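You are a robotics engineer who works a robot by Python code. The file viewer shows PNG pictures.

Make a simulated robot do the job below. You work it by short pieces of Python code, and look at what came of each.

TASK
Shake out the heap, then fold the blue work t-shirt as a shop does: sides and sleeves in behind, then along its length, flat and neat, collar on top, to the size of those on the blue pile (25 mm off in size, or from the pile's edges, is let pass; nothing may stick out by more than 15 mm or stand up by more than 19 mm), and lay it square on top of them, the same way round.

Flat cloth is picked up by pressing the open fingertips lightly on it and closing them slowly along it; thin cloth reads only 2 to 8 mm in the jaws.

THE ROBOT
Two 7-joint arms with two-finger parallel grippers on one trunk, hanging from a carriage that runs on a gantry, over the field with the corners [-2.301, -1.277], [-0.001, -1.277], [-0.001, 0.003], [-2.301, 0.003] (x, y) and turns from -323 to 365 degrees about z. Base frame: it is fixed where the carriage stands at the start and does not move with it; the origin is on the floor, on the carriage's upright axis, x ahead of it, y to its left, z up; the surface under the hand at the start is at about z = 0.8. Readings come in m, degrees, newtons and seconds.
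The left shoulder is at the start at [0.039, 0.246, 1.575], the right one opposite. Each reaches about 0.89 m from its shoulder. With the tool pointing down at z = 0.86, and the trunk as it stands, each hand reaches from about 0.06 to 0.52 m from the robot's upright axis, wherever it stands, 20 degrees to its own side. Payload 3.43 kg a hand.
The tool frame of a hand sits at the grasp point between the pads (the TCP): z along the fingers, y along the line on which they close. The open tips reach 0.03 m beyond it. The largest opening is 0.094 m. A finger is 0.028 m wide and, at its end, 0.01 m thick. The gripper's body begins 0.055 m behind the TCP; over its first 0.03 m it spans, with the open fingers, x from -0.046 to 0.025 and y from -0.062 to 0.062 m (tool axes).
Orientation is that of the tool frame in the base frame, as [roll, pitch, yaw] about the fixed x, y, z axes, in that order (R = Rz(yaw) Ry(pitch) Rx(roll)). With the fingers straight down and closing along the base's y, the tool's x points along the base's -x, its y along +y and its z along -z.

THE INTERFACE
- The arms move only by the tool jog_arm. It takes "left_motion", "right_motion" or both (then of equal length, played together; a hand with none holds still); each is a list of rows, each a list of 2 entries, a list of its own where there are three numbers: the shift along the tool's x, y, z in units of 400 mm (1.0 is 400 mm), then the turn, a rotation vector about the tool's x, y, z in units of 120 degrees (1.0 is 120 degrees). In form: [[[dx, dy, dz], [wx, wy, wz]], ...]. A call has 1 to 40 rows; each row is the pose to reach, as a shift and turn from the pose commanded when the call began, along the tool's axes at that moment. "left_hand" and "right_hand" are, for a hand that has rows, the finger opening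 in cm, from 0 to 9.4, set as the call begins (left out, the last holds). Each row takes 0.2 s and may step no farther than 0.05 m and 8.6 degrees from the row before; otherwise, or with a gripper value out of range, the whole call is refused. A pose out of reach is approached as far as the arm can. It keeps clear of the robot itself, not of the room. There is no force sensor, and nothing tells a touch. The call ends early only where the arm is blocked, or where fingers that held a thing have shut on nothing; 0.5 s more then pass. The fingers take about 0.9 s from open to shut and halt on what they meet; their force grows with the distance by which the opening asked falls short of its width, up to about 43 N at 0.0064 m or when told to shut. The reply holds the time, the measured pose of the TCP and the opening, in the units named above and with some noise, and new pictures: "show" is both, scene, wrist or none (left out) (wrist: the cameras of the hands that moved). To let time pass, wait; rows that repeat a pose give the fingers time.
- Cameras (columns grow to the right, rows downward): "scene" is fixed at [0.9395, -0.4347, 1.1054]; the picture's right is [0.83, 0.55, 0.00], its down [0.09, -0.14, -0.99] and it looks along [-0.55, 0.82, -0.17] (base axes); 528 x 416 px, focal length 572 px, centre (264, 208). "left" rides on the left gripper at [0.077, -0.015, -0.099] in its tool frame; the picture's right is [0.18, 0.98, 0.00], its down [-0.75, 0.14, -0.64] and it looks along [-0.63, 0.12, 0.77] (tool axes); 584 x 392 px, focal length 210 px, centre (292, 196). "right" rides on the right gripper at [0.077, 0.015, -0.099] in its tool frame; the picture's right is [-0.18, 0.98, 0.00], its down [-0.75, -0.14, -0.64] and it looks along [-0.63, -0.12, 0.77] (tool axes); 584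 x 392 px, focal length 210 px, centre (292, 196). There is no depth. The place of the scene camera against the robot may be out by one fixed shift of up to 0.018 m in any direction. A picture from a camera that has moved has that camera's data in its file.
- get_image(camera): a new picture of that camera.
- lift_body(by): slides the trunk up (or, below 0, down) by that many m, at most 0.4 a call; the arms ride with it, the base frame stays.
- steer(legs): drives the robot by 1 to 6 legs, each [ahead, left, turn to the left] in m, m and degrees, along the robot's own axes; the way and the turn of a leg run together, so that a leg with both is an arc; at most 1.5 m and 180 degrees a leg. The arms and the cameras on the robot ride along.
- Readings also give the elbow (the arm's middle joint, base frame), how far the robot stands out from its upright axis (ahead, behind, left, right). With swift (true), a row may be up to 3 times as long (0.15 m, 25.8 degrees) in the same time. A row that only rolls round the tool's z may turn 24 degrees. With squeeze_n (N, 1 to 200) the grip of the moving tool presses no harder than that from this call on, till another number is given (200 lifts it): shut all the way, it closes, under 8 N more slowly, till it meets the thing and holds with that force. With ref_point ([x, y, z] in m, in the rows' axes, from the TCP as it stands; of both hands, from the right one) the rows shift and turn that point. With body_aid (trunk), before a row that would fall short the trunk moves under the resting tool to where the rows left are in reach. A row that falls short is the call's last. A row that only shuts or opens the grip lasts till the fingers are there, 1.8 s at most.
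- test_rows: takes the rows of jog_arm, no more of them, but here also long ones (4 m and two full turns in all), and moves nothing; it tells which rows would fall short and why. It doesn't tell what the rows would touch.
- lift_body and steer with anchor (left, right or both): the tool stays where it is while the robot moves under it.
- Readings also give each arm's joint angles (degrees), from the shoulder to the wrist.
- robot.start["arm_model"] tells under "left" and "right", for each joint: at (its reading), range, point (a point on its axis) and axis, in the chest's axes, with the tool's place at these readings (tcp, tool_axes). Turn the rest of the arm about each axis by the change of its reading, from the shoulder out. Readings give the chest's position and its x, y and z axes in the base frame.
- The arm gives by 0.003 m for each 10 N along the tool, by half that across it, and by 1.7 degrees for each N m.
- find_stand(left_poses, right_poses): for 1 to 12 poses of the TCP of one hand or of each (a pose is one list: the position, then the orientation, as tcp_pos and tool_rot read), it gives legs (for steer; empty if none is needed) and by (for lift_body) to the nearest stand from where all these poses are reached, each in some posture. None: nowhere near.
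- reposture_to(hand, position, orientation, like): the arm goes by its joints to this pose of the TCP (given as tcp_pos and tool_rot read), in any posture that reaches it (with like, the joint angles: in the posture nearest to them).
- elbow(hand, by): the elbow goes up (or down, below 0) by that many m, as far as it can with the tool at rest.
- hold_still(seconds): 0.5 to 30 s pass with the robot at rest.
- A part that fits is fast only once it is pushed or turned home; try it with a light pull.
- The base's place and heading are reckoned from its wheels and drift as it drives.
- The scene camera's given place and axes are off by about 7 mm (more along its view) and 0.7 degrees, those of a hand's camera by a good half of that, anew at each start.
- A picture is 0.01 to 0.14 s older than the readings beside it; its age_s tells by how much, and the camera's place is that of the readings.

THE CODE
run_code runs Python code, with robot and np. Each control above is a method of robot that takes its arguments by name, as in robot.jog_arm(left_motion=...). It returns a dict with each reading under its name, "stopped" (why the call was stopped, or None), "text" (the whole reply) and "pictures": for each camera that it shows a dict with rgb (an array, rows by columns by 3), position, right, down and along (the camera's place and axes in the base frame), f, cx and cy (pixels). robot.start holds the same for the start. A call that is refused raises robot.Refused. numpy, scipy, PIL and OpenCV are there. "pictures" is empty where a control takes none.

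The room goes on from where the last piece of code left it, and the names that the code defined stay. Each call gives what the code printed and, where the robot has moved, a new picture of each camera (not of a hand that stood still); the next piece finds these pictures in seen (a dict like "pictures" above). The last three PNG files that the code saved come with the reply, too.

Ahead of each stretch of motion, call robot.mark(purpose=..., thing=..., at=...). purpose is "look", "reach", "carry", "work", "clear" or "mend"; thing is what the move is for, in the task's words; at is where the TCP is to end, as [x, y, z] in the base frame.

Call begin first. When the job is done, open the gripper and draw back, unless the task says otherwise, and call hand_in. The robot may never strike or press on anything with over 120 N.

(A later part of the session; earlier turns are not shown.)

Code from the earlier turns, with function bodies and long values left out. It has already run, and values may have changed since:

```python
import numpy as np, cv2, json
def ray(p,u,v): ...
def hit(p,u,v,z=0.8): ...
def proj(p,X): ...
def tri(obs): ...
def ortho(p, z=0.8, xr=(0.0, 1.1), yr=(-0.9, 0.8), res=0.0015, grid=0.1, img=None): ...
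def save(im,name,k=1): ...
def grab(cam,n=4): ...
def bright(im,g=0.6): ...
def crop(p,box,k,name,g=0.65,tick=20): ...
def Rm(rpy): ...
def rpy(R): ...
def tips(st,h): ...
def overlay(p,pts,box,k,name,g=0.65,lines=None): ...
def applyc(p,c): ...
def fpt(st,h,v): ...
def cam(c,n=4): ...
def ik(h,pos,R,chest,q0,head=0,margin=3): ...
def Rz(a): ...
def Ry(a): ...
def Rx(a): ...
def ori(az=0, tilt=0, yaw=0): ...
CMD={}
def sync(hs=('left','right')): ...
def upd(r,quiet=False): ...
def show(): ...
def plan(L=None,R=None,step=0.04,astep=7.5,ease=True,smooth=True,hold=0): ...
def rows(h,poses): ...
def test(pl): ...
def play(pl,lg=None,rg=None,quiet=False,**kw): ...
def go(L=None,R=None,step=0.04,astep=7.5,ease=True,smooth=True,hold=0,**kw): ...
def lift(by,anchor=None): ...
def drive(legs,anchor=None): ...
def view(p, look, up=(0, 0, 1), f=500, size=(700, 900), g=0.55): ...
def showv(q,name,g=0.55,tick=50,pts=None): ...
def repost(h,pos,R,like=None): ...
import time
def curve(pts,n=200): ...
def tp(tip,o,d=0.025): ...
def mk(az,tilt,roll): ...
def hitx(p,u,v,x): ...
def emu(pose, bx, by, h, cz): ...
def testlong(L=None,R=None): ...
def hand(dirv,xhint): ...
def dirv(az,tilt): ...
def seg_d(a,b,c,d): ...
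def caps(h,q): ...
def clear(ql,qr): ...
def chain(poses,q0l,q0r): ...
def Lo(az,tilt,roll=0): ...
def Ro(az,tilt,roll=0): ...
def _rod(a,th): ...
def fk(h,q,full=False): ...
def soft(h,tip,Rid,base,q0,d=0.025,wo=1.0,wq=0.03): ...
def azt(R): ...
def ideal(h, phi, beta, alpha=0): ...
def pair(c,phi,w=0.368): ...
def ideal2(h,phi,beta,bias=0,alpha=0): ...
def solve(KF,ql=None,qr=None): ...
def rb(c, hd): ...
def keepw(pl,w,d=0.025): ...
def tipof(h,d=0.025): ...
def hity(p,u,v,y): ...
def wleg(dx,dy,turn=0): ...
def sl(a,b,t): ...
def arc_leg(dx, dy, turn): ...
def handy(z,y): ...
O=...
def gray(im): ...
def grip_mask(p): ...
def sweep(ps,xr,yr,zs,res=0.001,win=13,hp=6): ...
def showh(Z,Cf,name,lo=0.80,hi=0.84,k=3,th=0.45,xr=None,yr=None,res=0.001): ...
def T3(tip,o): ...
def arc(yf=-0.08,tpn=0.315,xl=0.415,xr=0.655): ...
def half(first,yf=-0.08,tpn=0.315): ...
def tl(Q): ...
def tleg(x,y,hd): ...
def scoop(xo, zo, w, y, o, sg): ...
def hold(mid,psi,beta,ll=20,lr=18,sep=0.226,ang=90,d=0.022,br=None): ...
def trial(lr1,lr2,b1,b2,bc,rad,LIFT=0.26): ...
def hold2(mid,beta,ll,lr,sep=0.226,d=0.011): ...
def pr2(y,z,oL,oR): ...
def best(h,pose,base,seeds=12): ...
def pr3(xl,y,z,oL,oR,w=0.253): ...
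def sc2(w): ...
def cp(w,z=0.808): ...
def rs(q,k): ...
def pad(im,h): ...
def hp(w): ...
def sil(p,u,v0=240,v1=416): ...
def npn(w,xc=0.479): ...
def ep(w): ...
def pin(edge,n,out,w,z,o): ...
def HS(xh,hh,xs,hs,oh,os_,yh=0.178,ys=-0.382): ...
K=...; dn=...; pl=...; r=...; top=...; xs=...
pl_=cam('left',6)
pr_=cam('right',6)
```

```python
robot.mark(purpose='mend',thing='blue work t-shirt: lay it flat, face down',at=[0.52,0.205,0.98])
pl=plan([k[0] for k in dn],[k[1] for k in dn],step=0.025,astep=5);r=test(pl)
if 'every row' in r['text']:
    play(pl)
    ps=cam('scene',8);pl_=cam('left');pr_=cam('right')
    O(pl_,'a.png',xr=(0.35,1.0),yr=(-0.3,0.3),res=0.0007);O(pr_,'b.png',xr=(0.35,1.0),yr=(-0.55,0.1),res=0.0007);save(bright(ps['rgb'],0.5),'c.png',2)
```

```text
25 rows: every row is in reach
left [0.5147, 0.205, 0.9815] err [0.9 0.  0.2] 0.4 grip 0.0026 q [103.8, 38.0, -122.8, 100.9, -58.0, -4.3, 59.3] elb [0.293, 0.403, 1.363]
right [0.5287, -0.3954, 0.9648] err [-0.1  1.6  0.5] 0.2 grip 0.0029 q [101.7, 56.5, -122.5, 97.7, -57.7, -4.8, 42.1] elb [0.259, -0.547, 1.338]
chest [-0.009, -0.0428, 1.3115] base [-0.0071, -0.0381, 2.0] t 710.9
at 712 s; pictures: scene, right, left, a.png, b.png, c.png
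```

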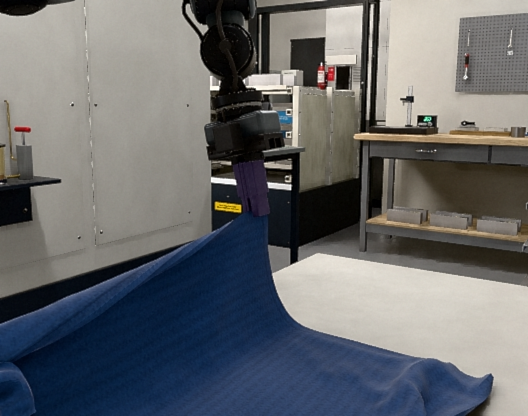

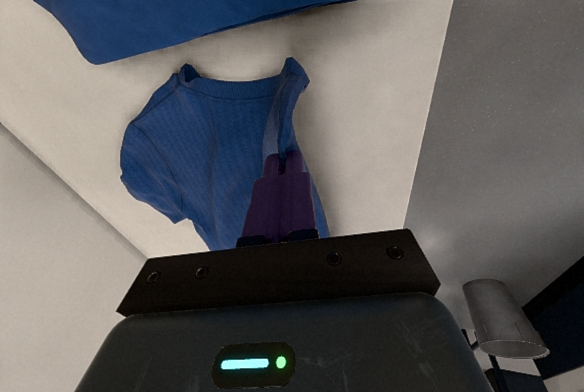

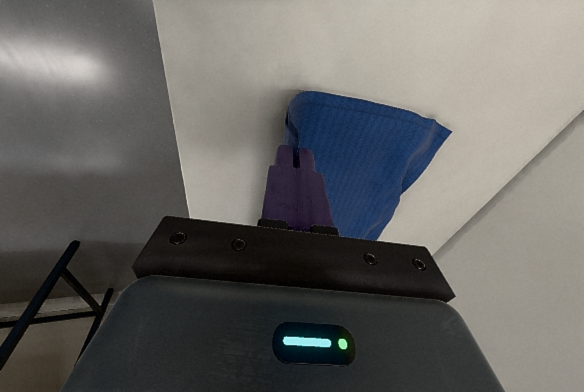

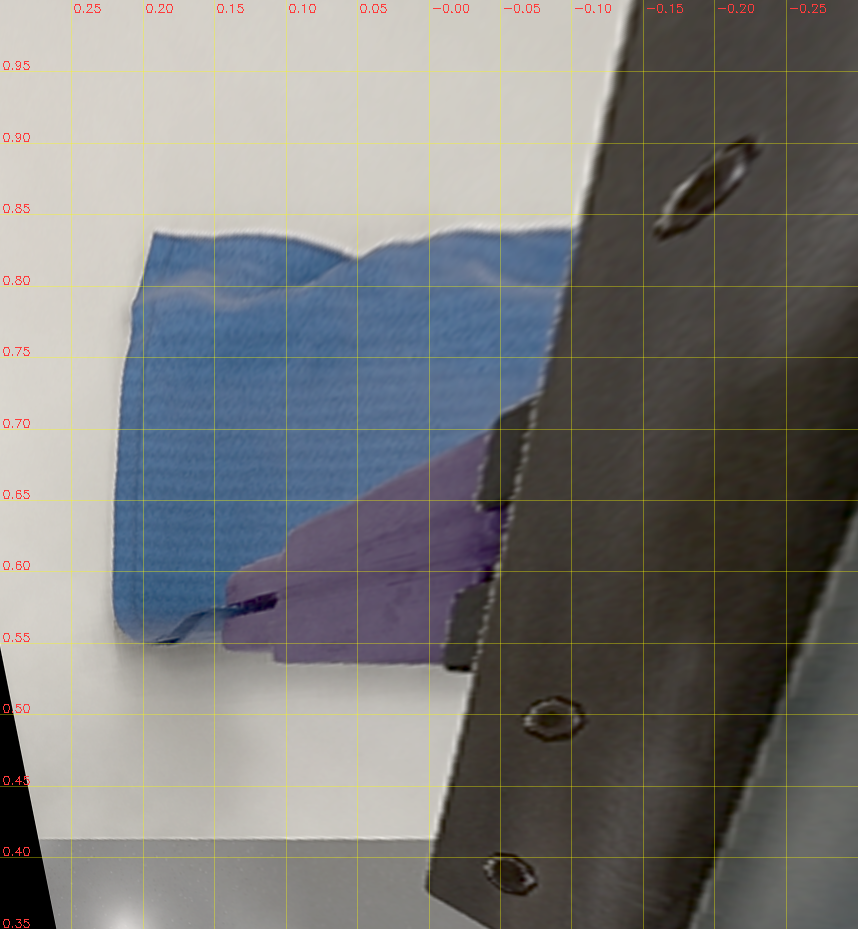

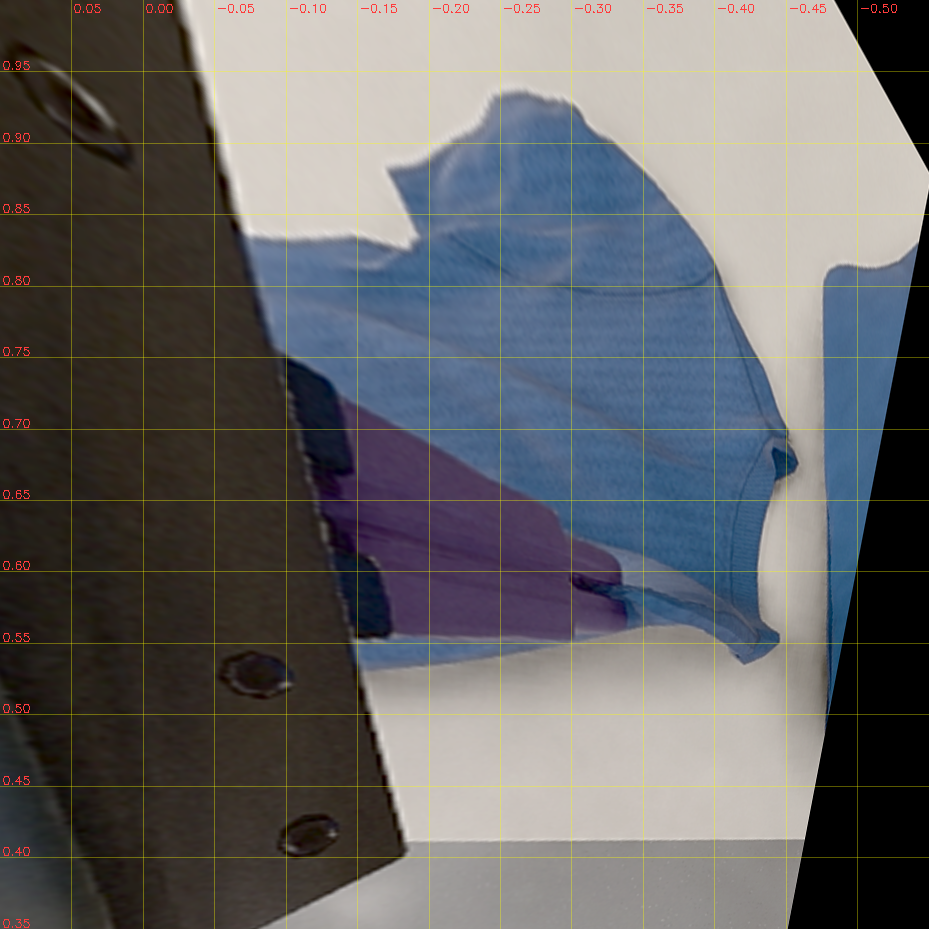

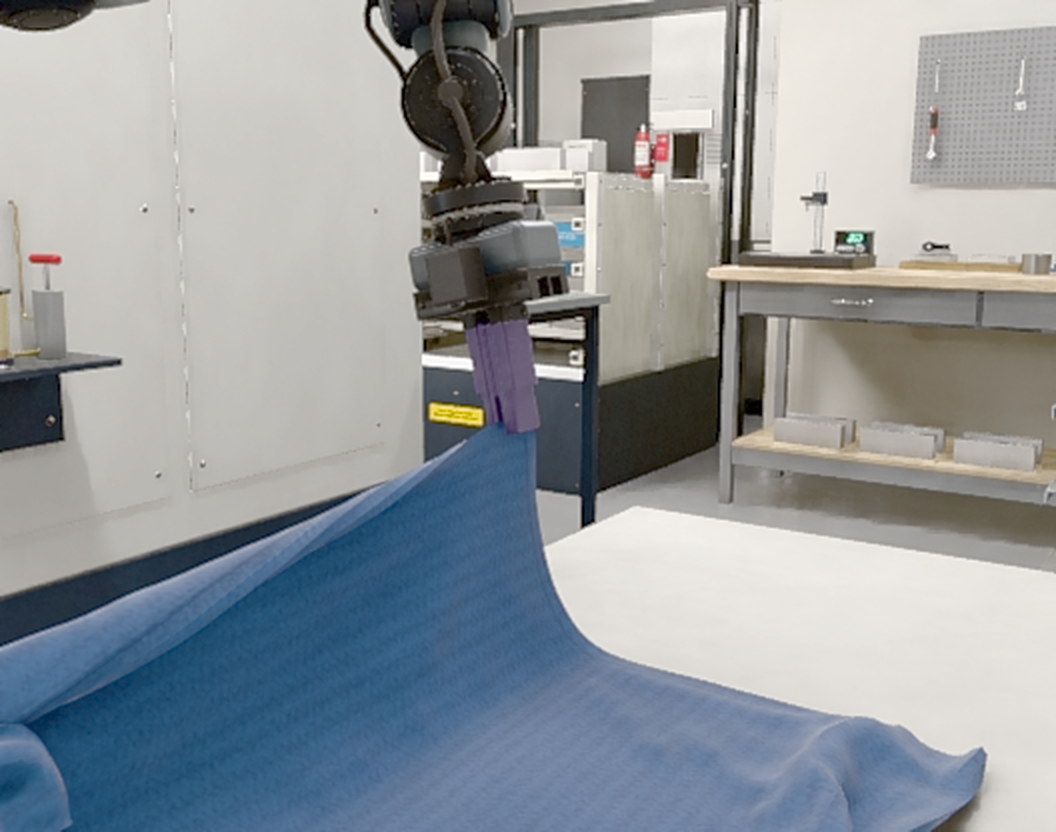

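```python
K=[HS(0.445,0.095,0.47,0.085,ori(0,8,-90),ori(0,8,90),0.205,-0.397),HS(0.383,0.062,0.407,0.052,ori(0,5,-90),ori(0,5,90),0.205,-0.397)]
pl=plan([k[0] for k in K],[k[1] for k in K],step=0.02,astep=5);r=test(pl)
if 'every row' in r['text']:
    play(pl)
    ps=cam('scene',8);pl_=cam('left');pr_=cam('right')
    O(pl_,'a.png',xr=(0.35,1.0),yr=(-0.3,0.3),res=0.0007);O(pr_,'b.png',xr=(0.35,1.0),yr=(-0.55,0.1),res=0.0007);crop(ps,(0,220,528,416),2.4,'c.png',g=0.5)
```

```text
10 rows: every row is in reach
left [0.3811, 0.2039, 0.8924] err [ 0.7 -1.1  0.5] 0.5 grip 0.0026 q [92.3, 44.8, -123.9, 115.7, -57.2, -16.9, 64.5] elb [0.272, 0.435, 1.304]
right [0.4044, -0.3951, 0.8829] err [0.  1.9 1. ] 0.3 grip 0.0029 q [90.1, 65.5, -122.2, 110.7, -55.7, -14.2, 43.5] elb [0.216, -0.578, 1.295]
chest [-0.0091, -0.0429, 1.3113] base [-0.0071, -0.0381, 2.0] t 714.3
at 715 s; pictures: scene, right, left, a.png, b.png, c.png
```

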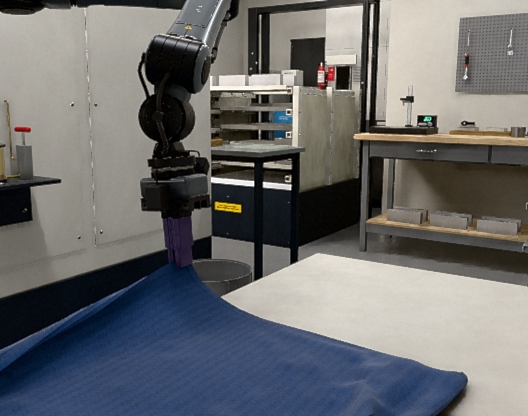

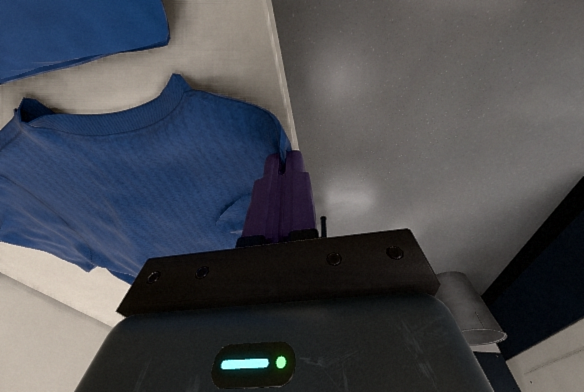

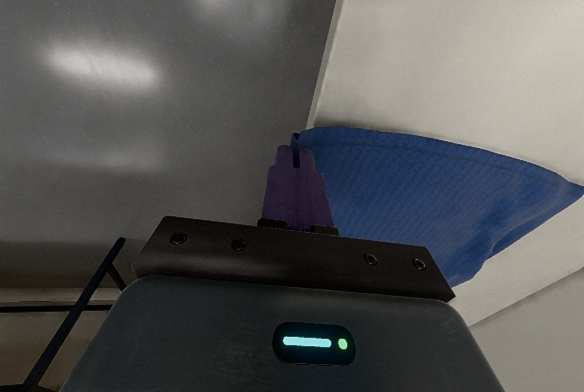

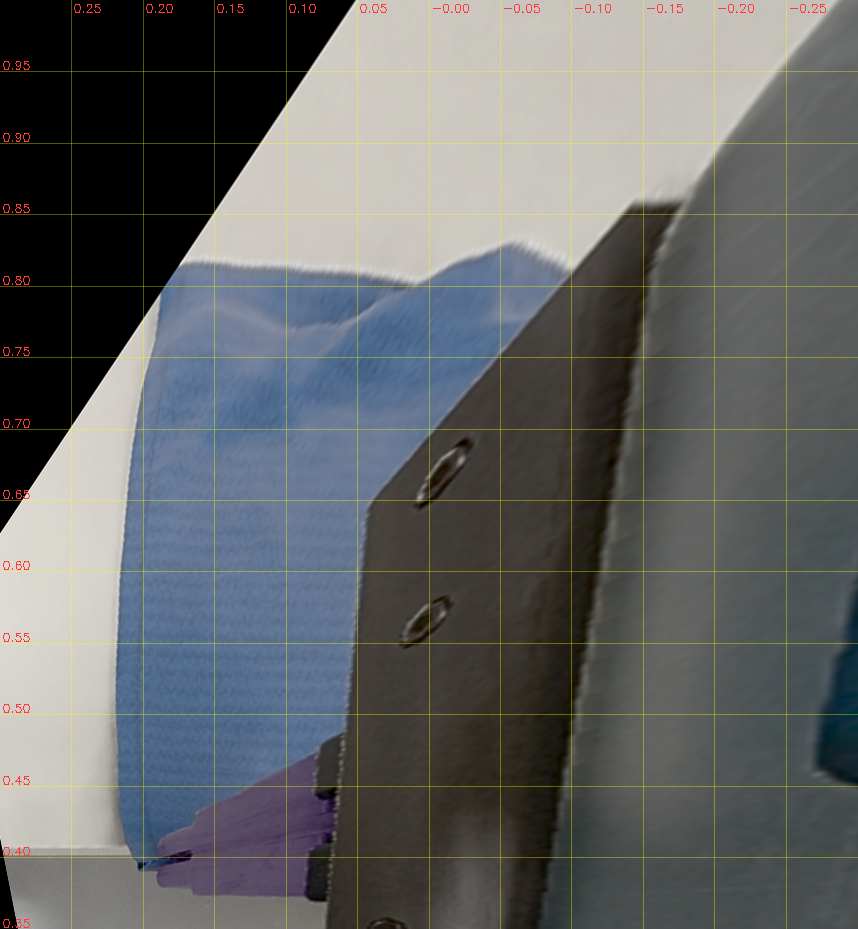

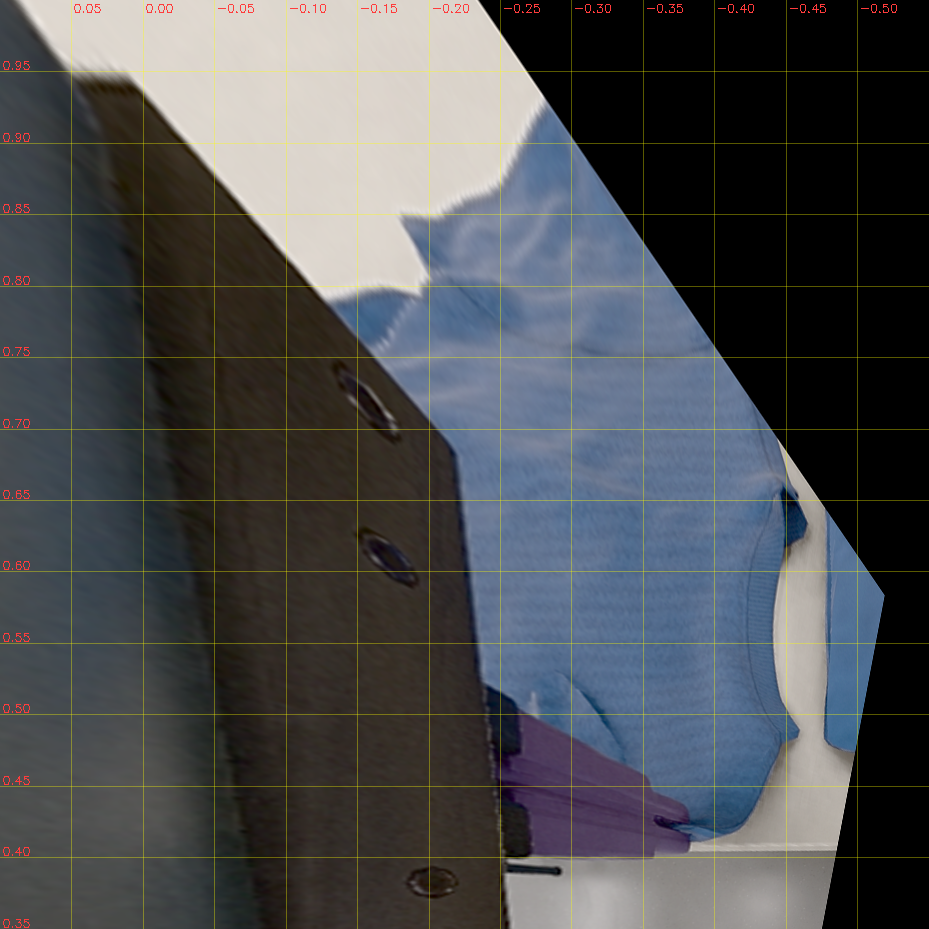

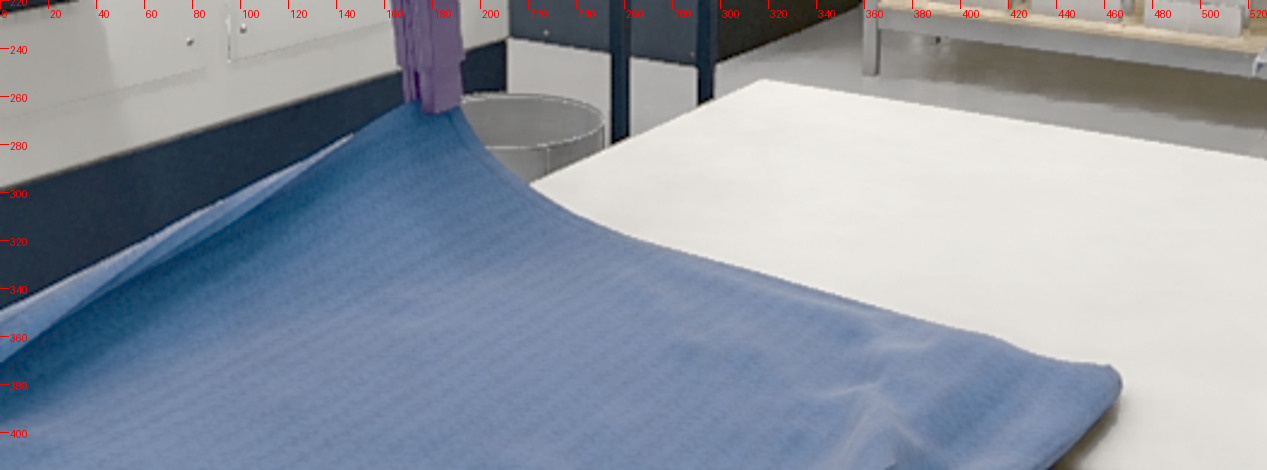

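```python
robot.mark(purpose='work',thing='blue work t-shirt: fold the near side in behind',at=[0.522,0.205,0.847])
K=[HS(0.41,0.08,0.418,0.056,ori(0,2,-90),ori(0,2,90),0.205,-0.398),HS(0.444,0.085,0.435,0.053,ori(180,6,-90),ori(180,4,90),0.205,-0.399),HS(0.478,0.053,0.452,0.038,ori(180,15,-90),ori(180,12,90),0.205,-0.40),HS(0.511,0.02,0.47,0.021,ori(180,24,-90),ori(180,20,90),0.205,-0.40)]
pl=plan([k[0] for k in K],[k[1] for k in K],step=0.018,astep=4);r=test(pl)
if 'every row' in r['text']:
    play(pl)
    ps=cam('scene',8);pl_=cam('left');pr_=cam('right')
    O(pl_,'a.png',xr=(0.38,0.68),yr=(0.0,0.28),res=0.0005);O(pr_,'b.png',xr=(0.38,0.72),yr=(-0.5,-0.1),res=0.0004,z=0.81);crop(ps,(0,220,528,416),2.4,'c.png',g=0.5)
```

```text
11 rows: every row is in reach
left [0.5241, 0.2046, 0.8486] err [ 0.9 -0.4  1.2] 0.4 grip 0.0026 q [79.3, 1.0, -145.2, 30.6, -69.7, 52.6, 31.0] elb [0.35, 0.205, 1.222]
right [0.4797, -0.3982, 0.8498] err [-0.6  1.8  0.6] 0.1 grip 0.0029 q [84.2, 35.4, -125.3, 63.7, -70.1, 22.8, 30.8] elb [0.335, -0.452, 1.263]
chest [-0.009, -0.0428, 1.3105] base [-0.0071, -0.0381, 2.0] t 717.4
at 717 s; pictures: scene, right, left, a.png, b.png, c.png
```

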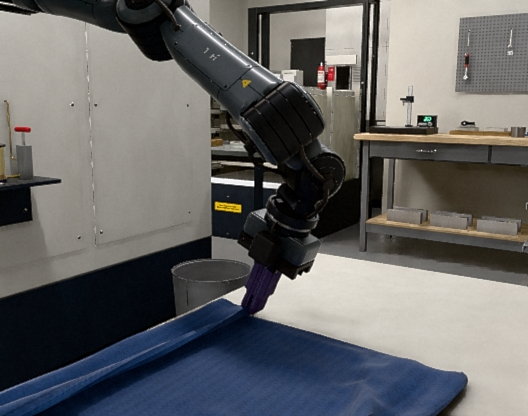

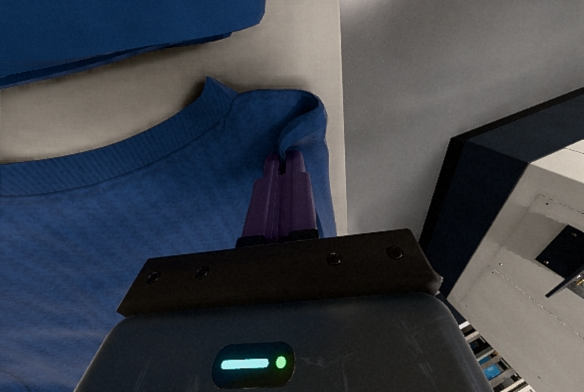

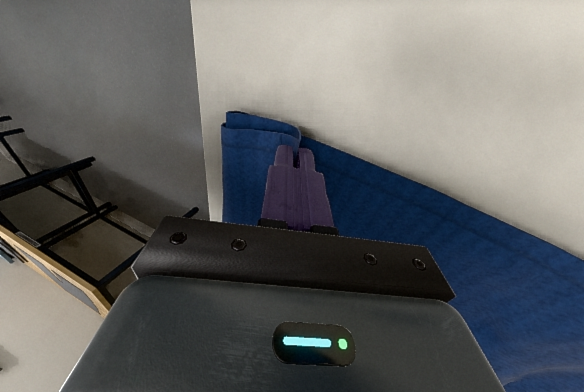

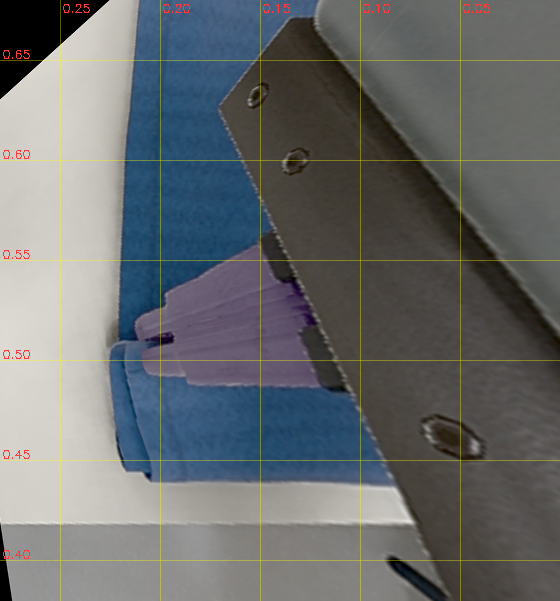

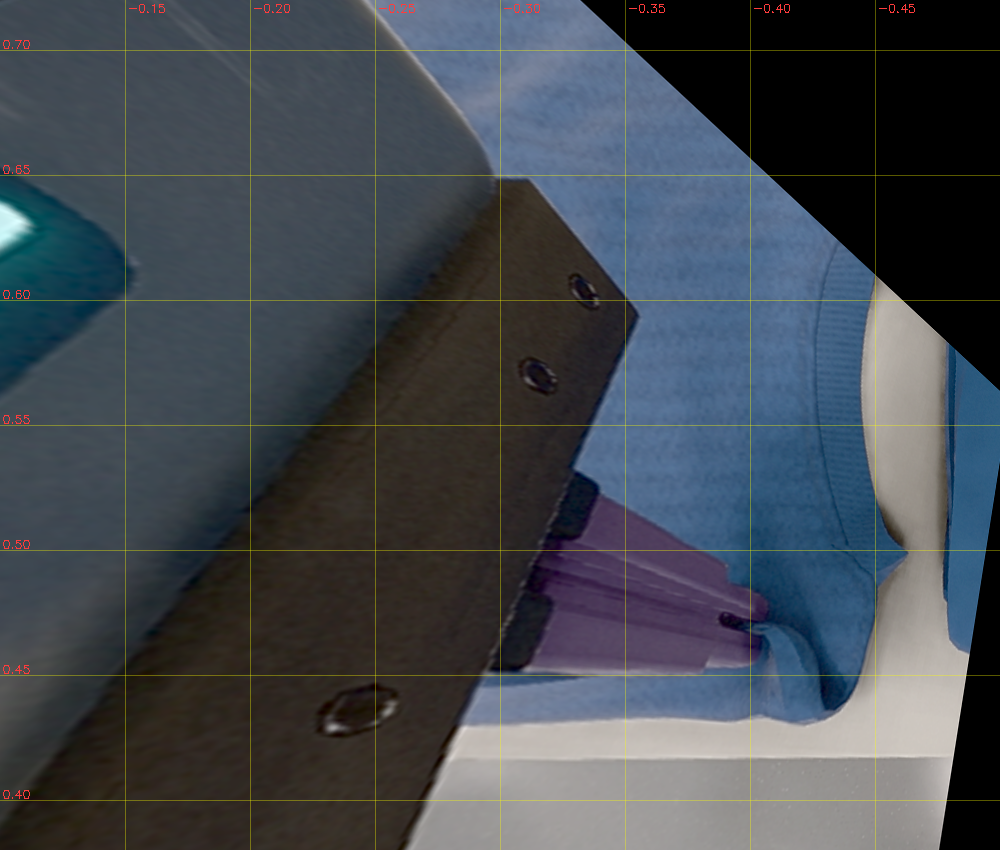

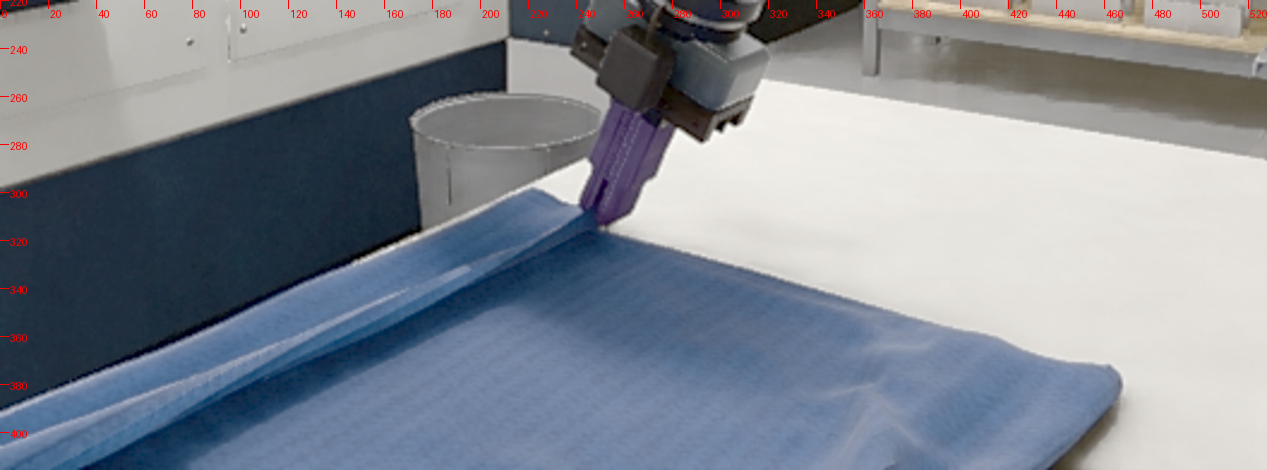

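```python
oS=CMD['right'][1]
go(None,[T3((0.479,-0.40,0.816),oS)],step=0.015,quiet=True)
robot.mark(purpose='reach',thing='blue work t-shirt: tip of the near sleeve',at=[0.54,-0.30,0.96])
go(None,[(None,None)],hold=2,rg=2.8,quiet=True)
pl=plan(None,[T3((0.497,-0.40,0.83),oS),T3((0.515,-0.38,0.89),ori(180,8,90)),T3((0.535,-0.29,0.95),ori(0,3,90))],step=0.03);r=test(pl)
if 'every row' in r['text']:
    play(pl)
    P110=pr_=cam('right',8)
    O(pr_,'b.png',xr=(0.40,0.72),yr=(-0.40,0.0),res=0.00035,z=0.812,g=0.5,grid=0.02);save(bright(pr_['rgb'],0.5)[:270],'c.png',2)
```

```text
8 rows: every row is in reach
left [0.5245, 0.2039, 0.8486] err [ 1.3 -1.1  1.2] 0.5 grip 0.0026 q [79.3, 0.9, -145.3, 30.5, -69.7, 52.7, 31.0] elb [0.35, 0.205, 1.222]
right [0.5338, -0.2886, 0.9815] err [0.4 1.4 1.5] 0.2 grip 0.0279 q [98.3, 40.5, -114.2, 91.6, -69.3, 3.5, 53.0] elb [0.323, -0.475, 1.338]
chest [-0.009, -0.043, 1.3104] base [-0.0071, -0.0382, 2.0] t 721.7
at 722 s; pictures: scene, right, b.png, c.png
```

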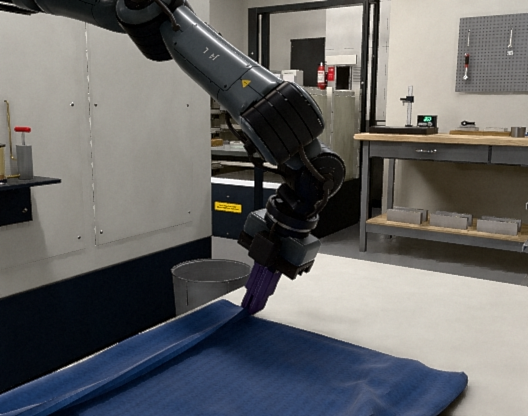

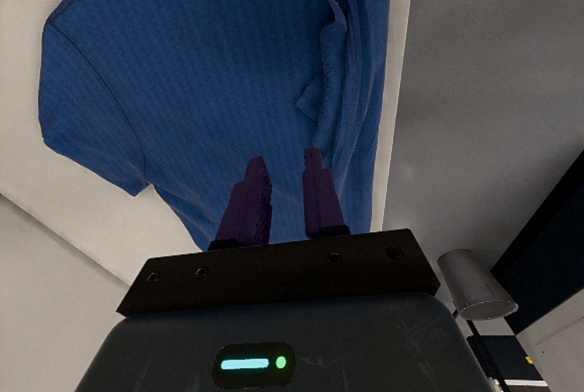

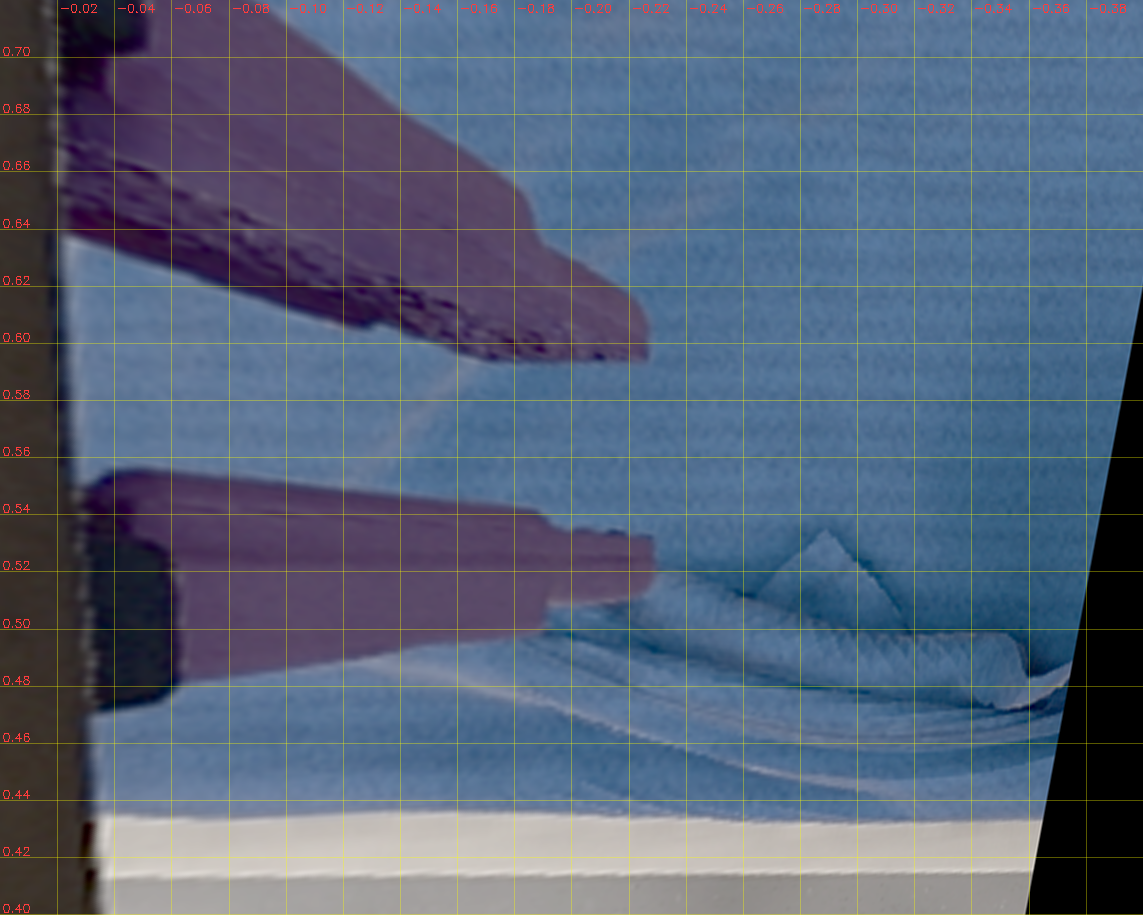

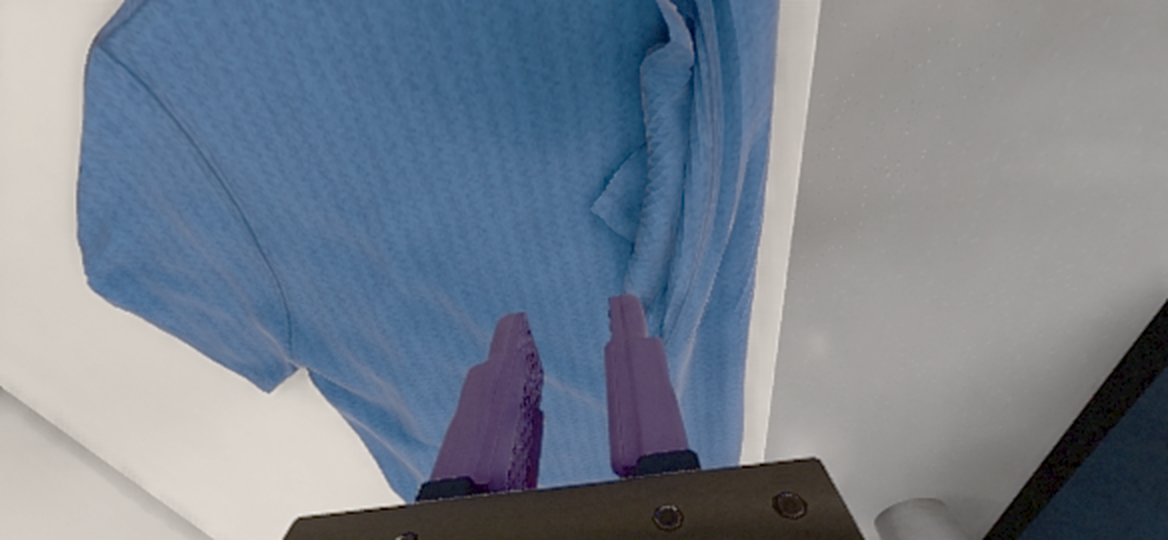

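```python
import inspect
show() if False else None
pr=cam('right',2); pl_=cam('left',2); ps=cam('scene',2)
from PIL import Image
Image.fromarray(pr['rgb']).resize((1168,784),Image.LANCZOS).save('r.png')
Image.fromarray(pl_['rgb']).resize((1168,784),Image.LANCZOS).save('l.png')
Image.fromarray(ps['rgb']).resize((1056,832),Image.LANCZOS).save('s.png')
print(tipof('left'),tipof('right'))
```

```text
[0.513 0.205 0.825] [ 0.535 -0.29   0.955]
at 722 s; pictures: r.png, l.png, s.png
```

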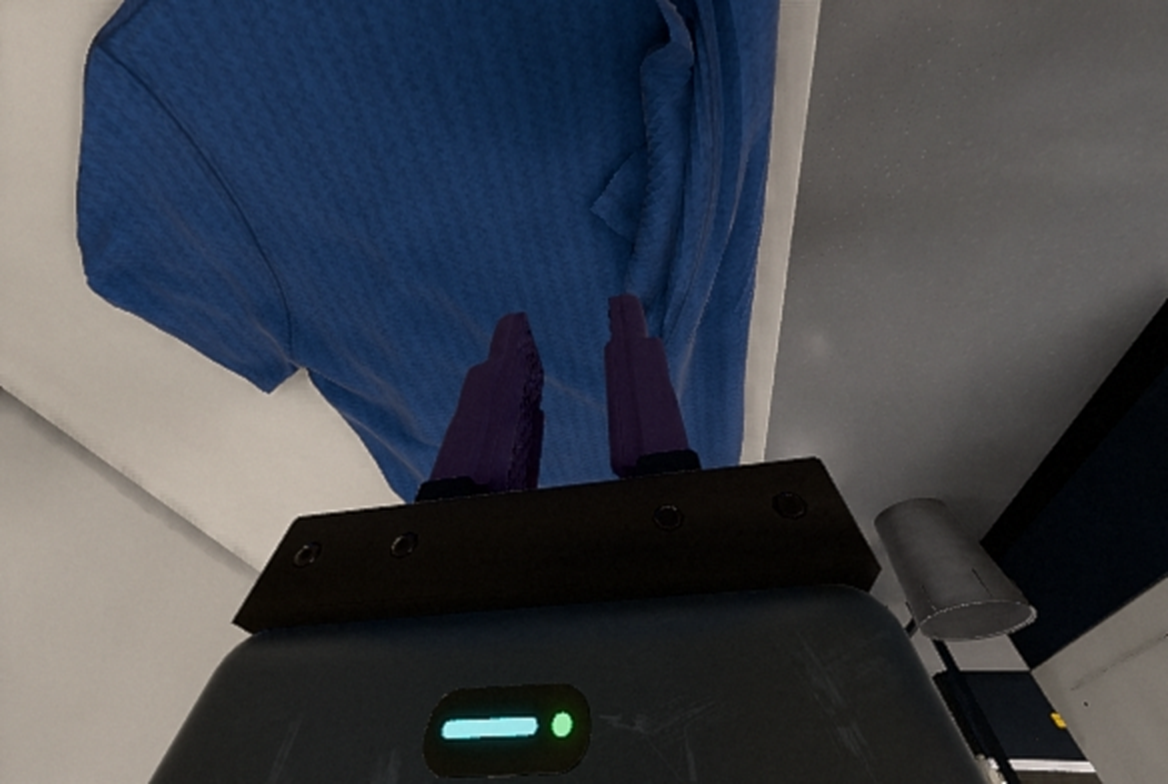

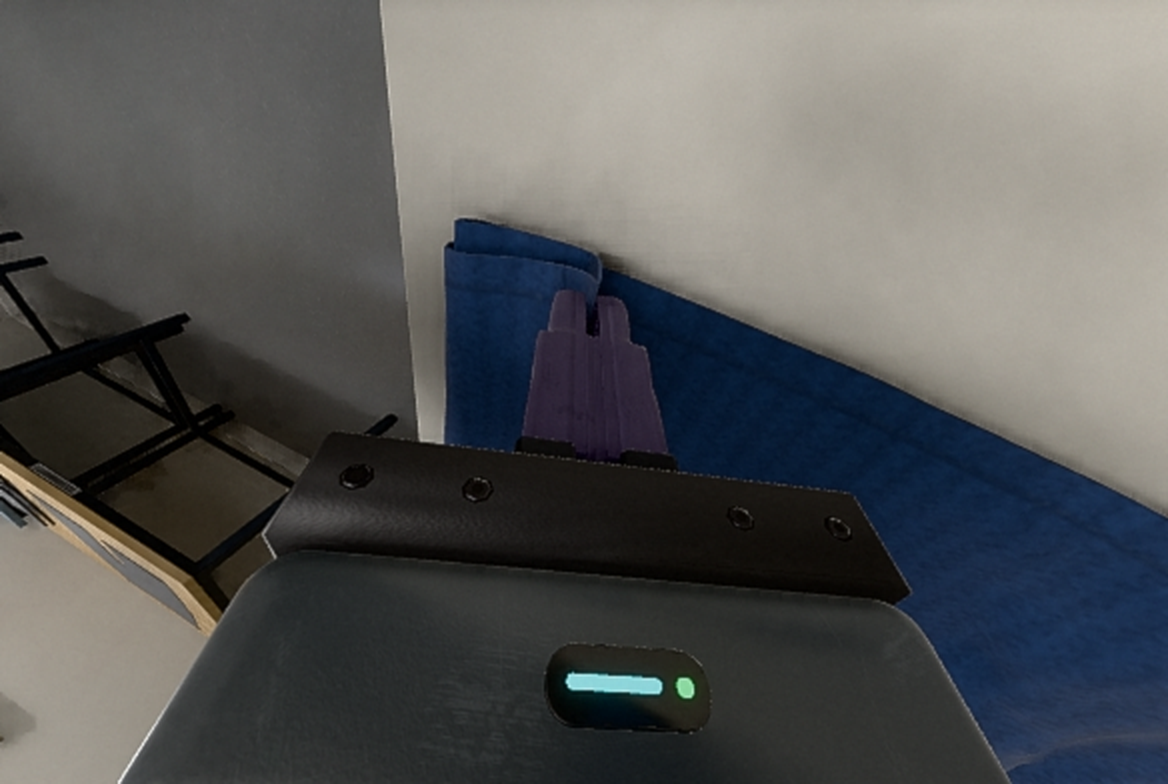

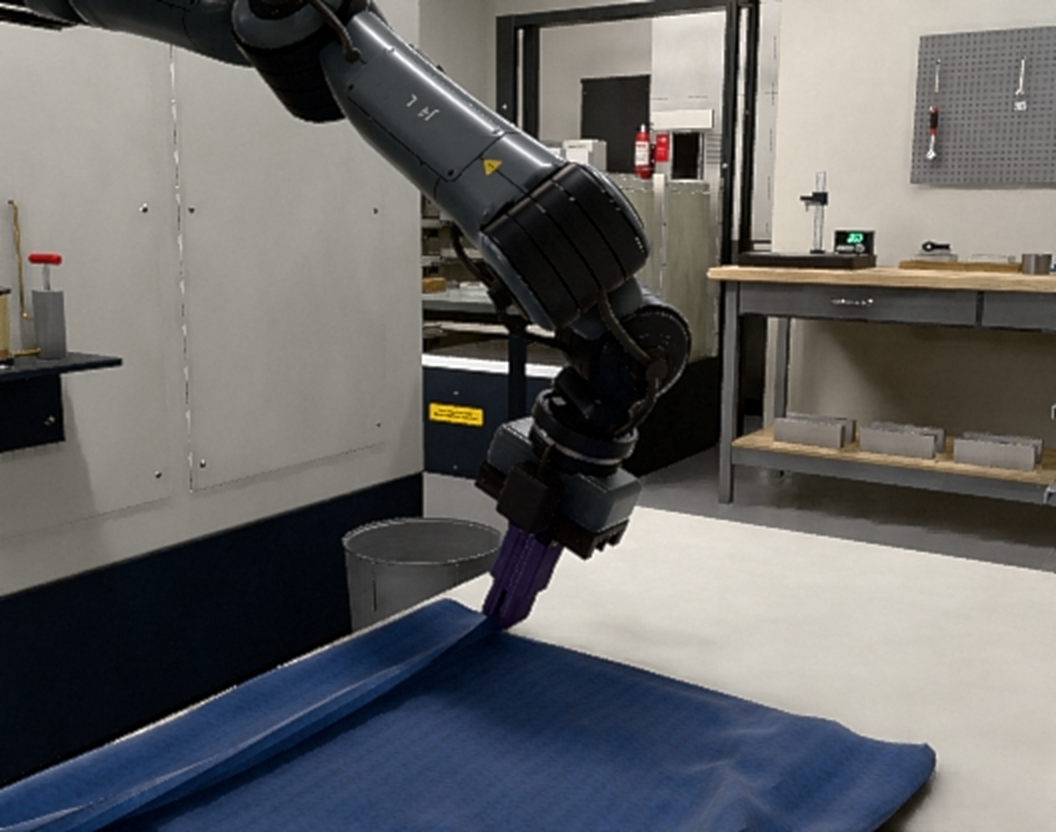

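```python
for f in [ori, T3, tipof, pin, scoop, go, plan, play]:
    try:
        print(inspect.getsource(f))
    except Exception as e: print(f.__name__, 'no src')
pr=cam('right',4)
O(pr,'o.png',xr=(0.40,0.70),yr=(-0.50,-0.10),res=0.0004,z=0.808,grid=0.02)
crop(pr,(260,20,380,170),7,'c.png')
print(T3((0.5,0,0.9),ori(0,0,90)))
print(pin((0.53,-0.29),(1,0),0.008,2.8,0.8075,ori(180,6,90)))
print(ori(180,6,90))
```

```text
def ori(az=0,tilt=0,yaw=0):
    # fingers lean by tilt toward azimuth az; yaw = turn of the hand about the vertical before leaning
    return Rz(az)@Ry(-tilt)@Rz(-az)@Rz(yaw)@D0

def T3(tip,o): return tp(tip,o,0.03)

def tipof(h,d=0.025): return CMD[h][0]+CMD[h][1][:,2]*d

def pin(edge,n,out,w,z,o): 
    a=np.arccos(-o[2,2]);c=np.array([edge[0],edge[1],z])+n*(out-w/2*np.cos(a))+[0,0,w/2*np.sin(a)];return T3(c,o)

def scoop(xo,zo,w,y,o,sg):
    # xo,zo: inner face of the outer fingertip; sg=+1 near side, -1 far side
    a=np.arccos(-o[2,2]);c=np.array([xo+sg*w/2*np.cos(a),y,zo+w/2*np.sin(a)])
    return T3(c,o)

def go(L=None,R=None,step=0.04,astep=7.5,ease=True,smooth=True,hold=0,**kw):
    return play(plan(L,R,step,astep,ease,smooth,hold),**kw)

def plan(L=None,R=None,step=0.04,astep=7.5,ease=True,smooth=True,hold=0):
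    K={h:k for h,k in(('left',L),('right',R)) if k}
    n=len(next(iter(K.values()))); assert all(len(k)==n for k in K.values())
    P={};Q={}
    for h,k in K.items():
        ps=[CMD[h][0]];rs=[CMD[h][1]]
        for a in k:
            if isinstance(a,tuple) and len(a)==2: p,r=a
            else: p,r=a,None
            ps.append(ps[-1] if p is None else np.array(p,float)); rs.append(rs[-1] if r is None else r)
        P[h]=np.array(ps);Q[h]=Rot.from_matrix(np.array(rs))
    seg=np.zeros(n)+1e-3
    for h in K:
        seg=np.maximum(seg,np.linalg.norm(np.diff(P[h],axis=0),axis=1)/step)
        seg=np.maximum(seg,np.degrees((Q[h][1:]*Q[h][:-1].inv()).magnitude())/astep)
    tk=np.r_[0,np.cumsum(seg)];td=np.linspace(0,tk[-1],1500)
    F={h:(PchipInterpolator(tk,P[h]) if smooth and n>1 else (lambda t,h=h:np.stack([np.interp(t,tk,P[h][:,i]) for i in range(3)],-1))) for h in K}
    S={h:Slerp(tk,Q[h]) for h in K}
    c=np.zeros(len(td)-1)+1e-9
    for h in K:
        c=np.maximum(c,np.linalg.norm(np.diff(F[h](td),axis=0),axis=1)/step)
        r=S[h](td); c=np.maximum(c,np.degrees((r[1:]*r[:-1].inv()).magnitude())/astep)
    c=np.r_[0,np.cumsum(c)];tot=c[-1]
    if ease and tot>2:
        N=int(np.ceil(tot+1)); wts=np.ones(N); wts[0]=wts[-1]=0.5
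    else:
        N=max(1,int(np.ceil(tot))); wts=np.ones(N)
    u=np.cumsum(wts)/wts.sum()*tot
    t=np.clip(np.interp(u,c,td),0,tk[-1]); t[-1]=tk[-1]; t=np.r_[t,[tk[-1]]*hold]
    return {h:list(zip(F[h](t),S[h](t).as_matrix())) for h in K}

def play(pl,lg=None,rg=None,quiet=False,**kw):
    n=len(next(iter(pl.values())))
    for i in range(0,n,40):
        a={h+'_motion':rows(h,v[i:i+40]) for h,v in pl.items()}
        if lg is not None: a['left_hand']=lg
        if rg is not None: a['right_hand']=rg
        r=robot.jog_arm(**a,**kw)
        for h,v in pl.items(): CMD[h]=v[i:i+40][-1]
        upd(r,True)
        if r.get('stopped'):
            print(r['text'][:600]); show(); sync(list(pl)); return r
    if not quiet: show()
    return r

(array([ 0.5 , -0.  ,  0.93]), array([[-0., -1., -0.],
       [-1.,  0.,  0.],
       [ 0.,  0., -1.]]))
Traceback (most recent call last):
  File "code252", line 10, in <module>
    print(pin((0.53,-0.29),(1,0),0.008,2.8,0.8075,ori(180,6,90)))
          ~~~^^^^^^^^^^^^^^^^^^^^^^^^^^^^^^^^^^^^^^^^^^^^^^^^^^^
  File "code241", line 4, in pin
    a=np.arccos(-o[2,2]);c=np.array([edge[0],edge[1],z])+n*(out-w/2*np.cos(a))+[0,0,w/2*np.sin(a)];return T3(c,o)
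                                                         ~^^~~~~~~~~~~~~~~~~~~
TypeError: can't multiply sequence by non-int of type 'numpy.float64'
at 722 s; pictures: o.png, c.png
```

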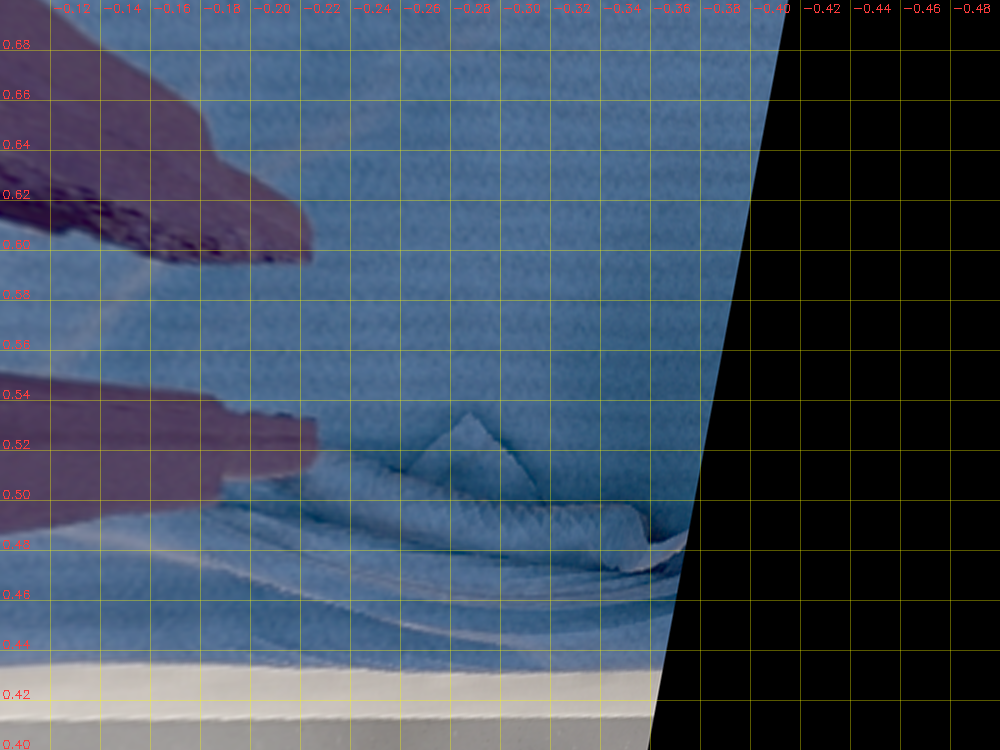

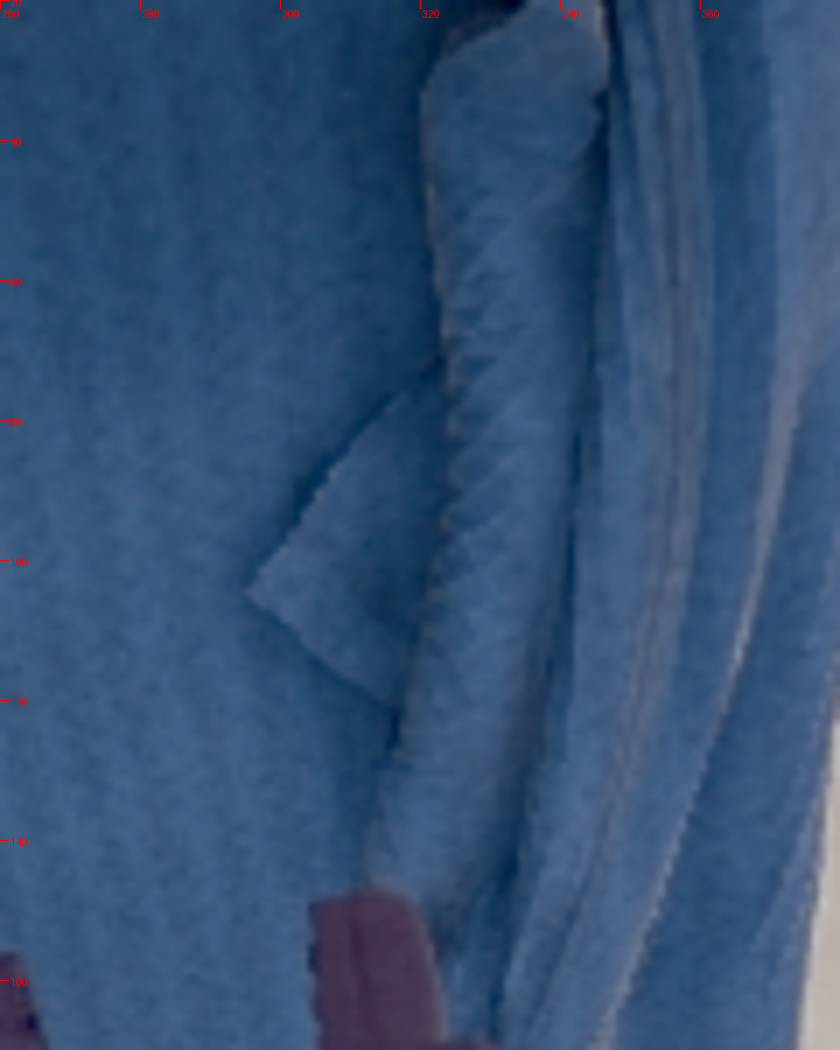

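```python
o=ori(180,6,90); n=np.array([1.,0,0])
g=pin((0.534,-0.288),n,0.007,0.028,0.8072,o)
print(g[0])
robot.mark(purpose='reach',thing='near sleeve of the blue work t-shirt',at=[float(v) for v in g[0]])
pl=plan(R=[(g[0]+[0.006,0,0.04],o),g],step=0.03,hold=1)
r=test(pl); print(r['text'][:200])
if 'every row' in r['text']:
    play(pl,rg=2.8)
    p=cam('right',3); crop(p,(230,80,380,230),6,'c.png')
```

```text
[ 0.53  -0.288  0.838]
7 rows: every row is in reach
every row is in reach
left [0.5246, 0.2042, 0.8487] err [ 1.4 -0.8  1.3] 0.5 grip 0.0026 q [79.0, 0.7, -145.7, 30.2, -69.4, 53.0, 31.2] elb [0.35, 0.204, 1.222]
right [0.5297, -0.2861, 0.8394] err [-0.5  1.9  0.9] 0.1 grip 0.0279 q [82.3, 29.2, -118.5, 69.0, -61.6, 8.9, 44.7] elb [0.35, -0.416, 1.256]
chest [-0.0089, -0.0428, 1.312] base [-0.0071, -0.0381, 2.0] t 723.5
at 723 s; pictures: scene, right, c.png
```

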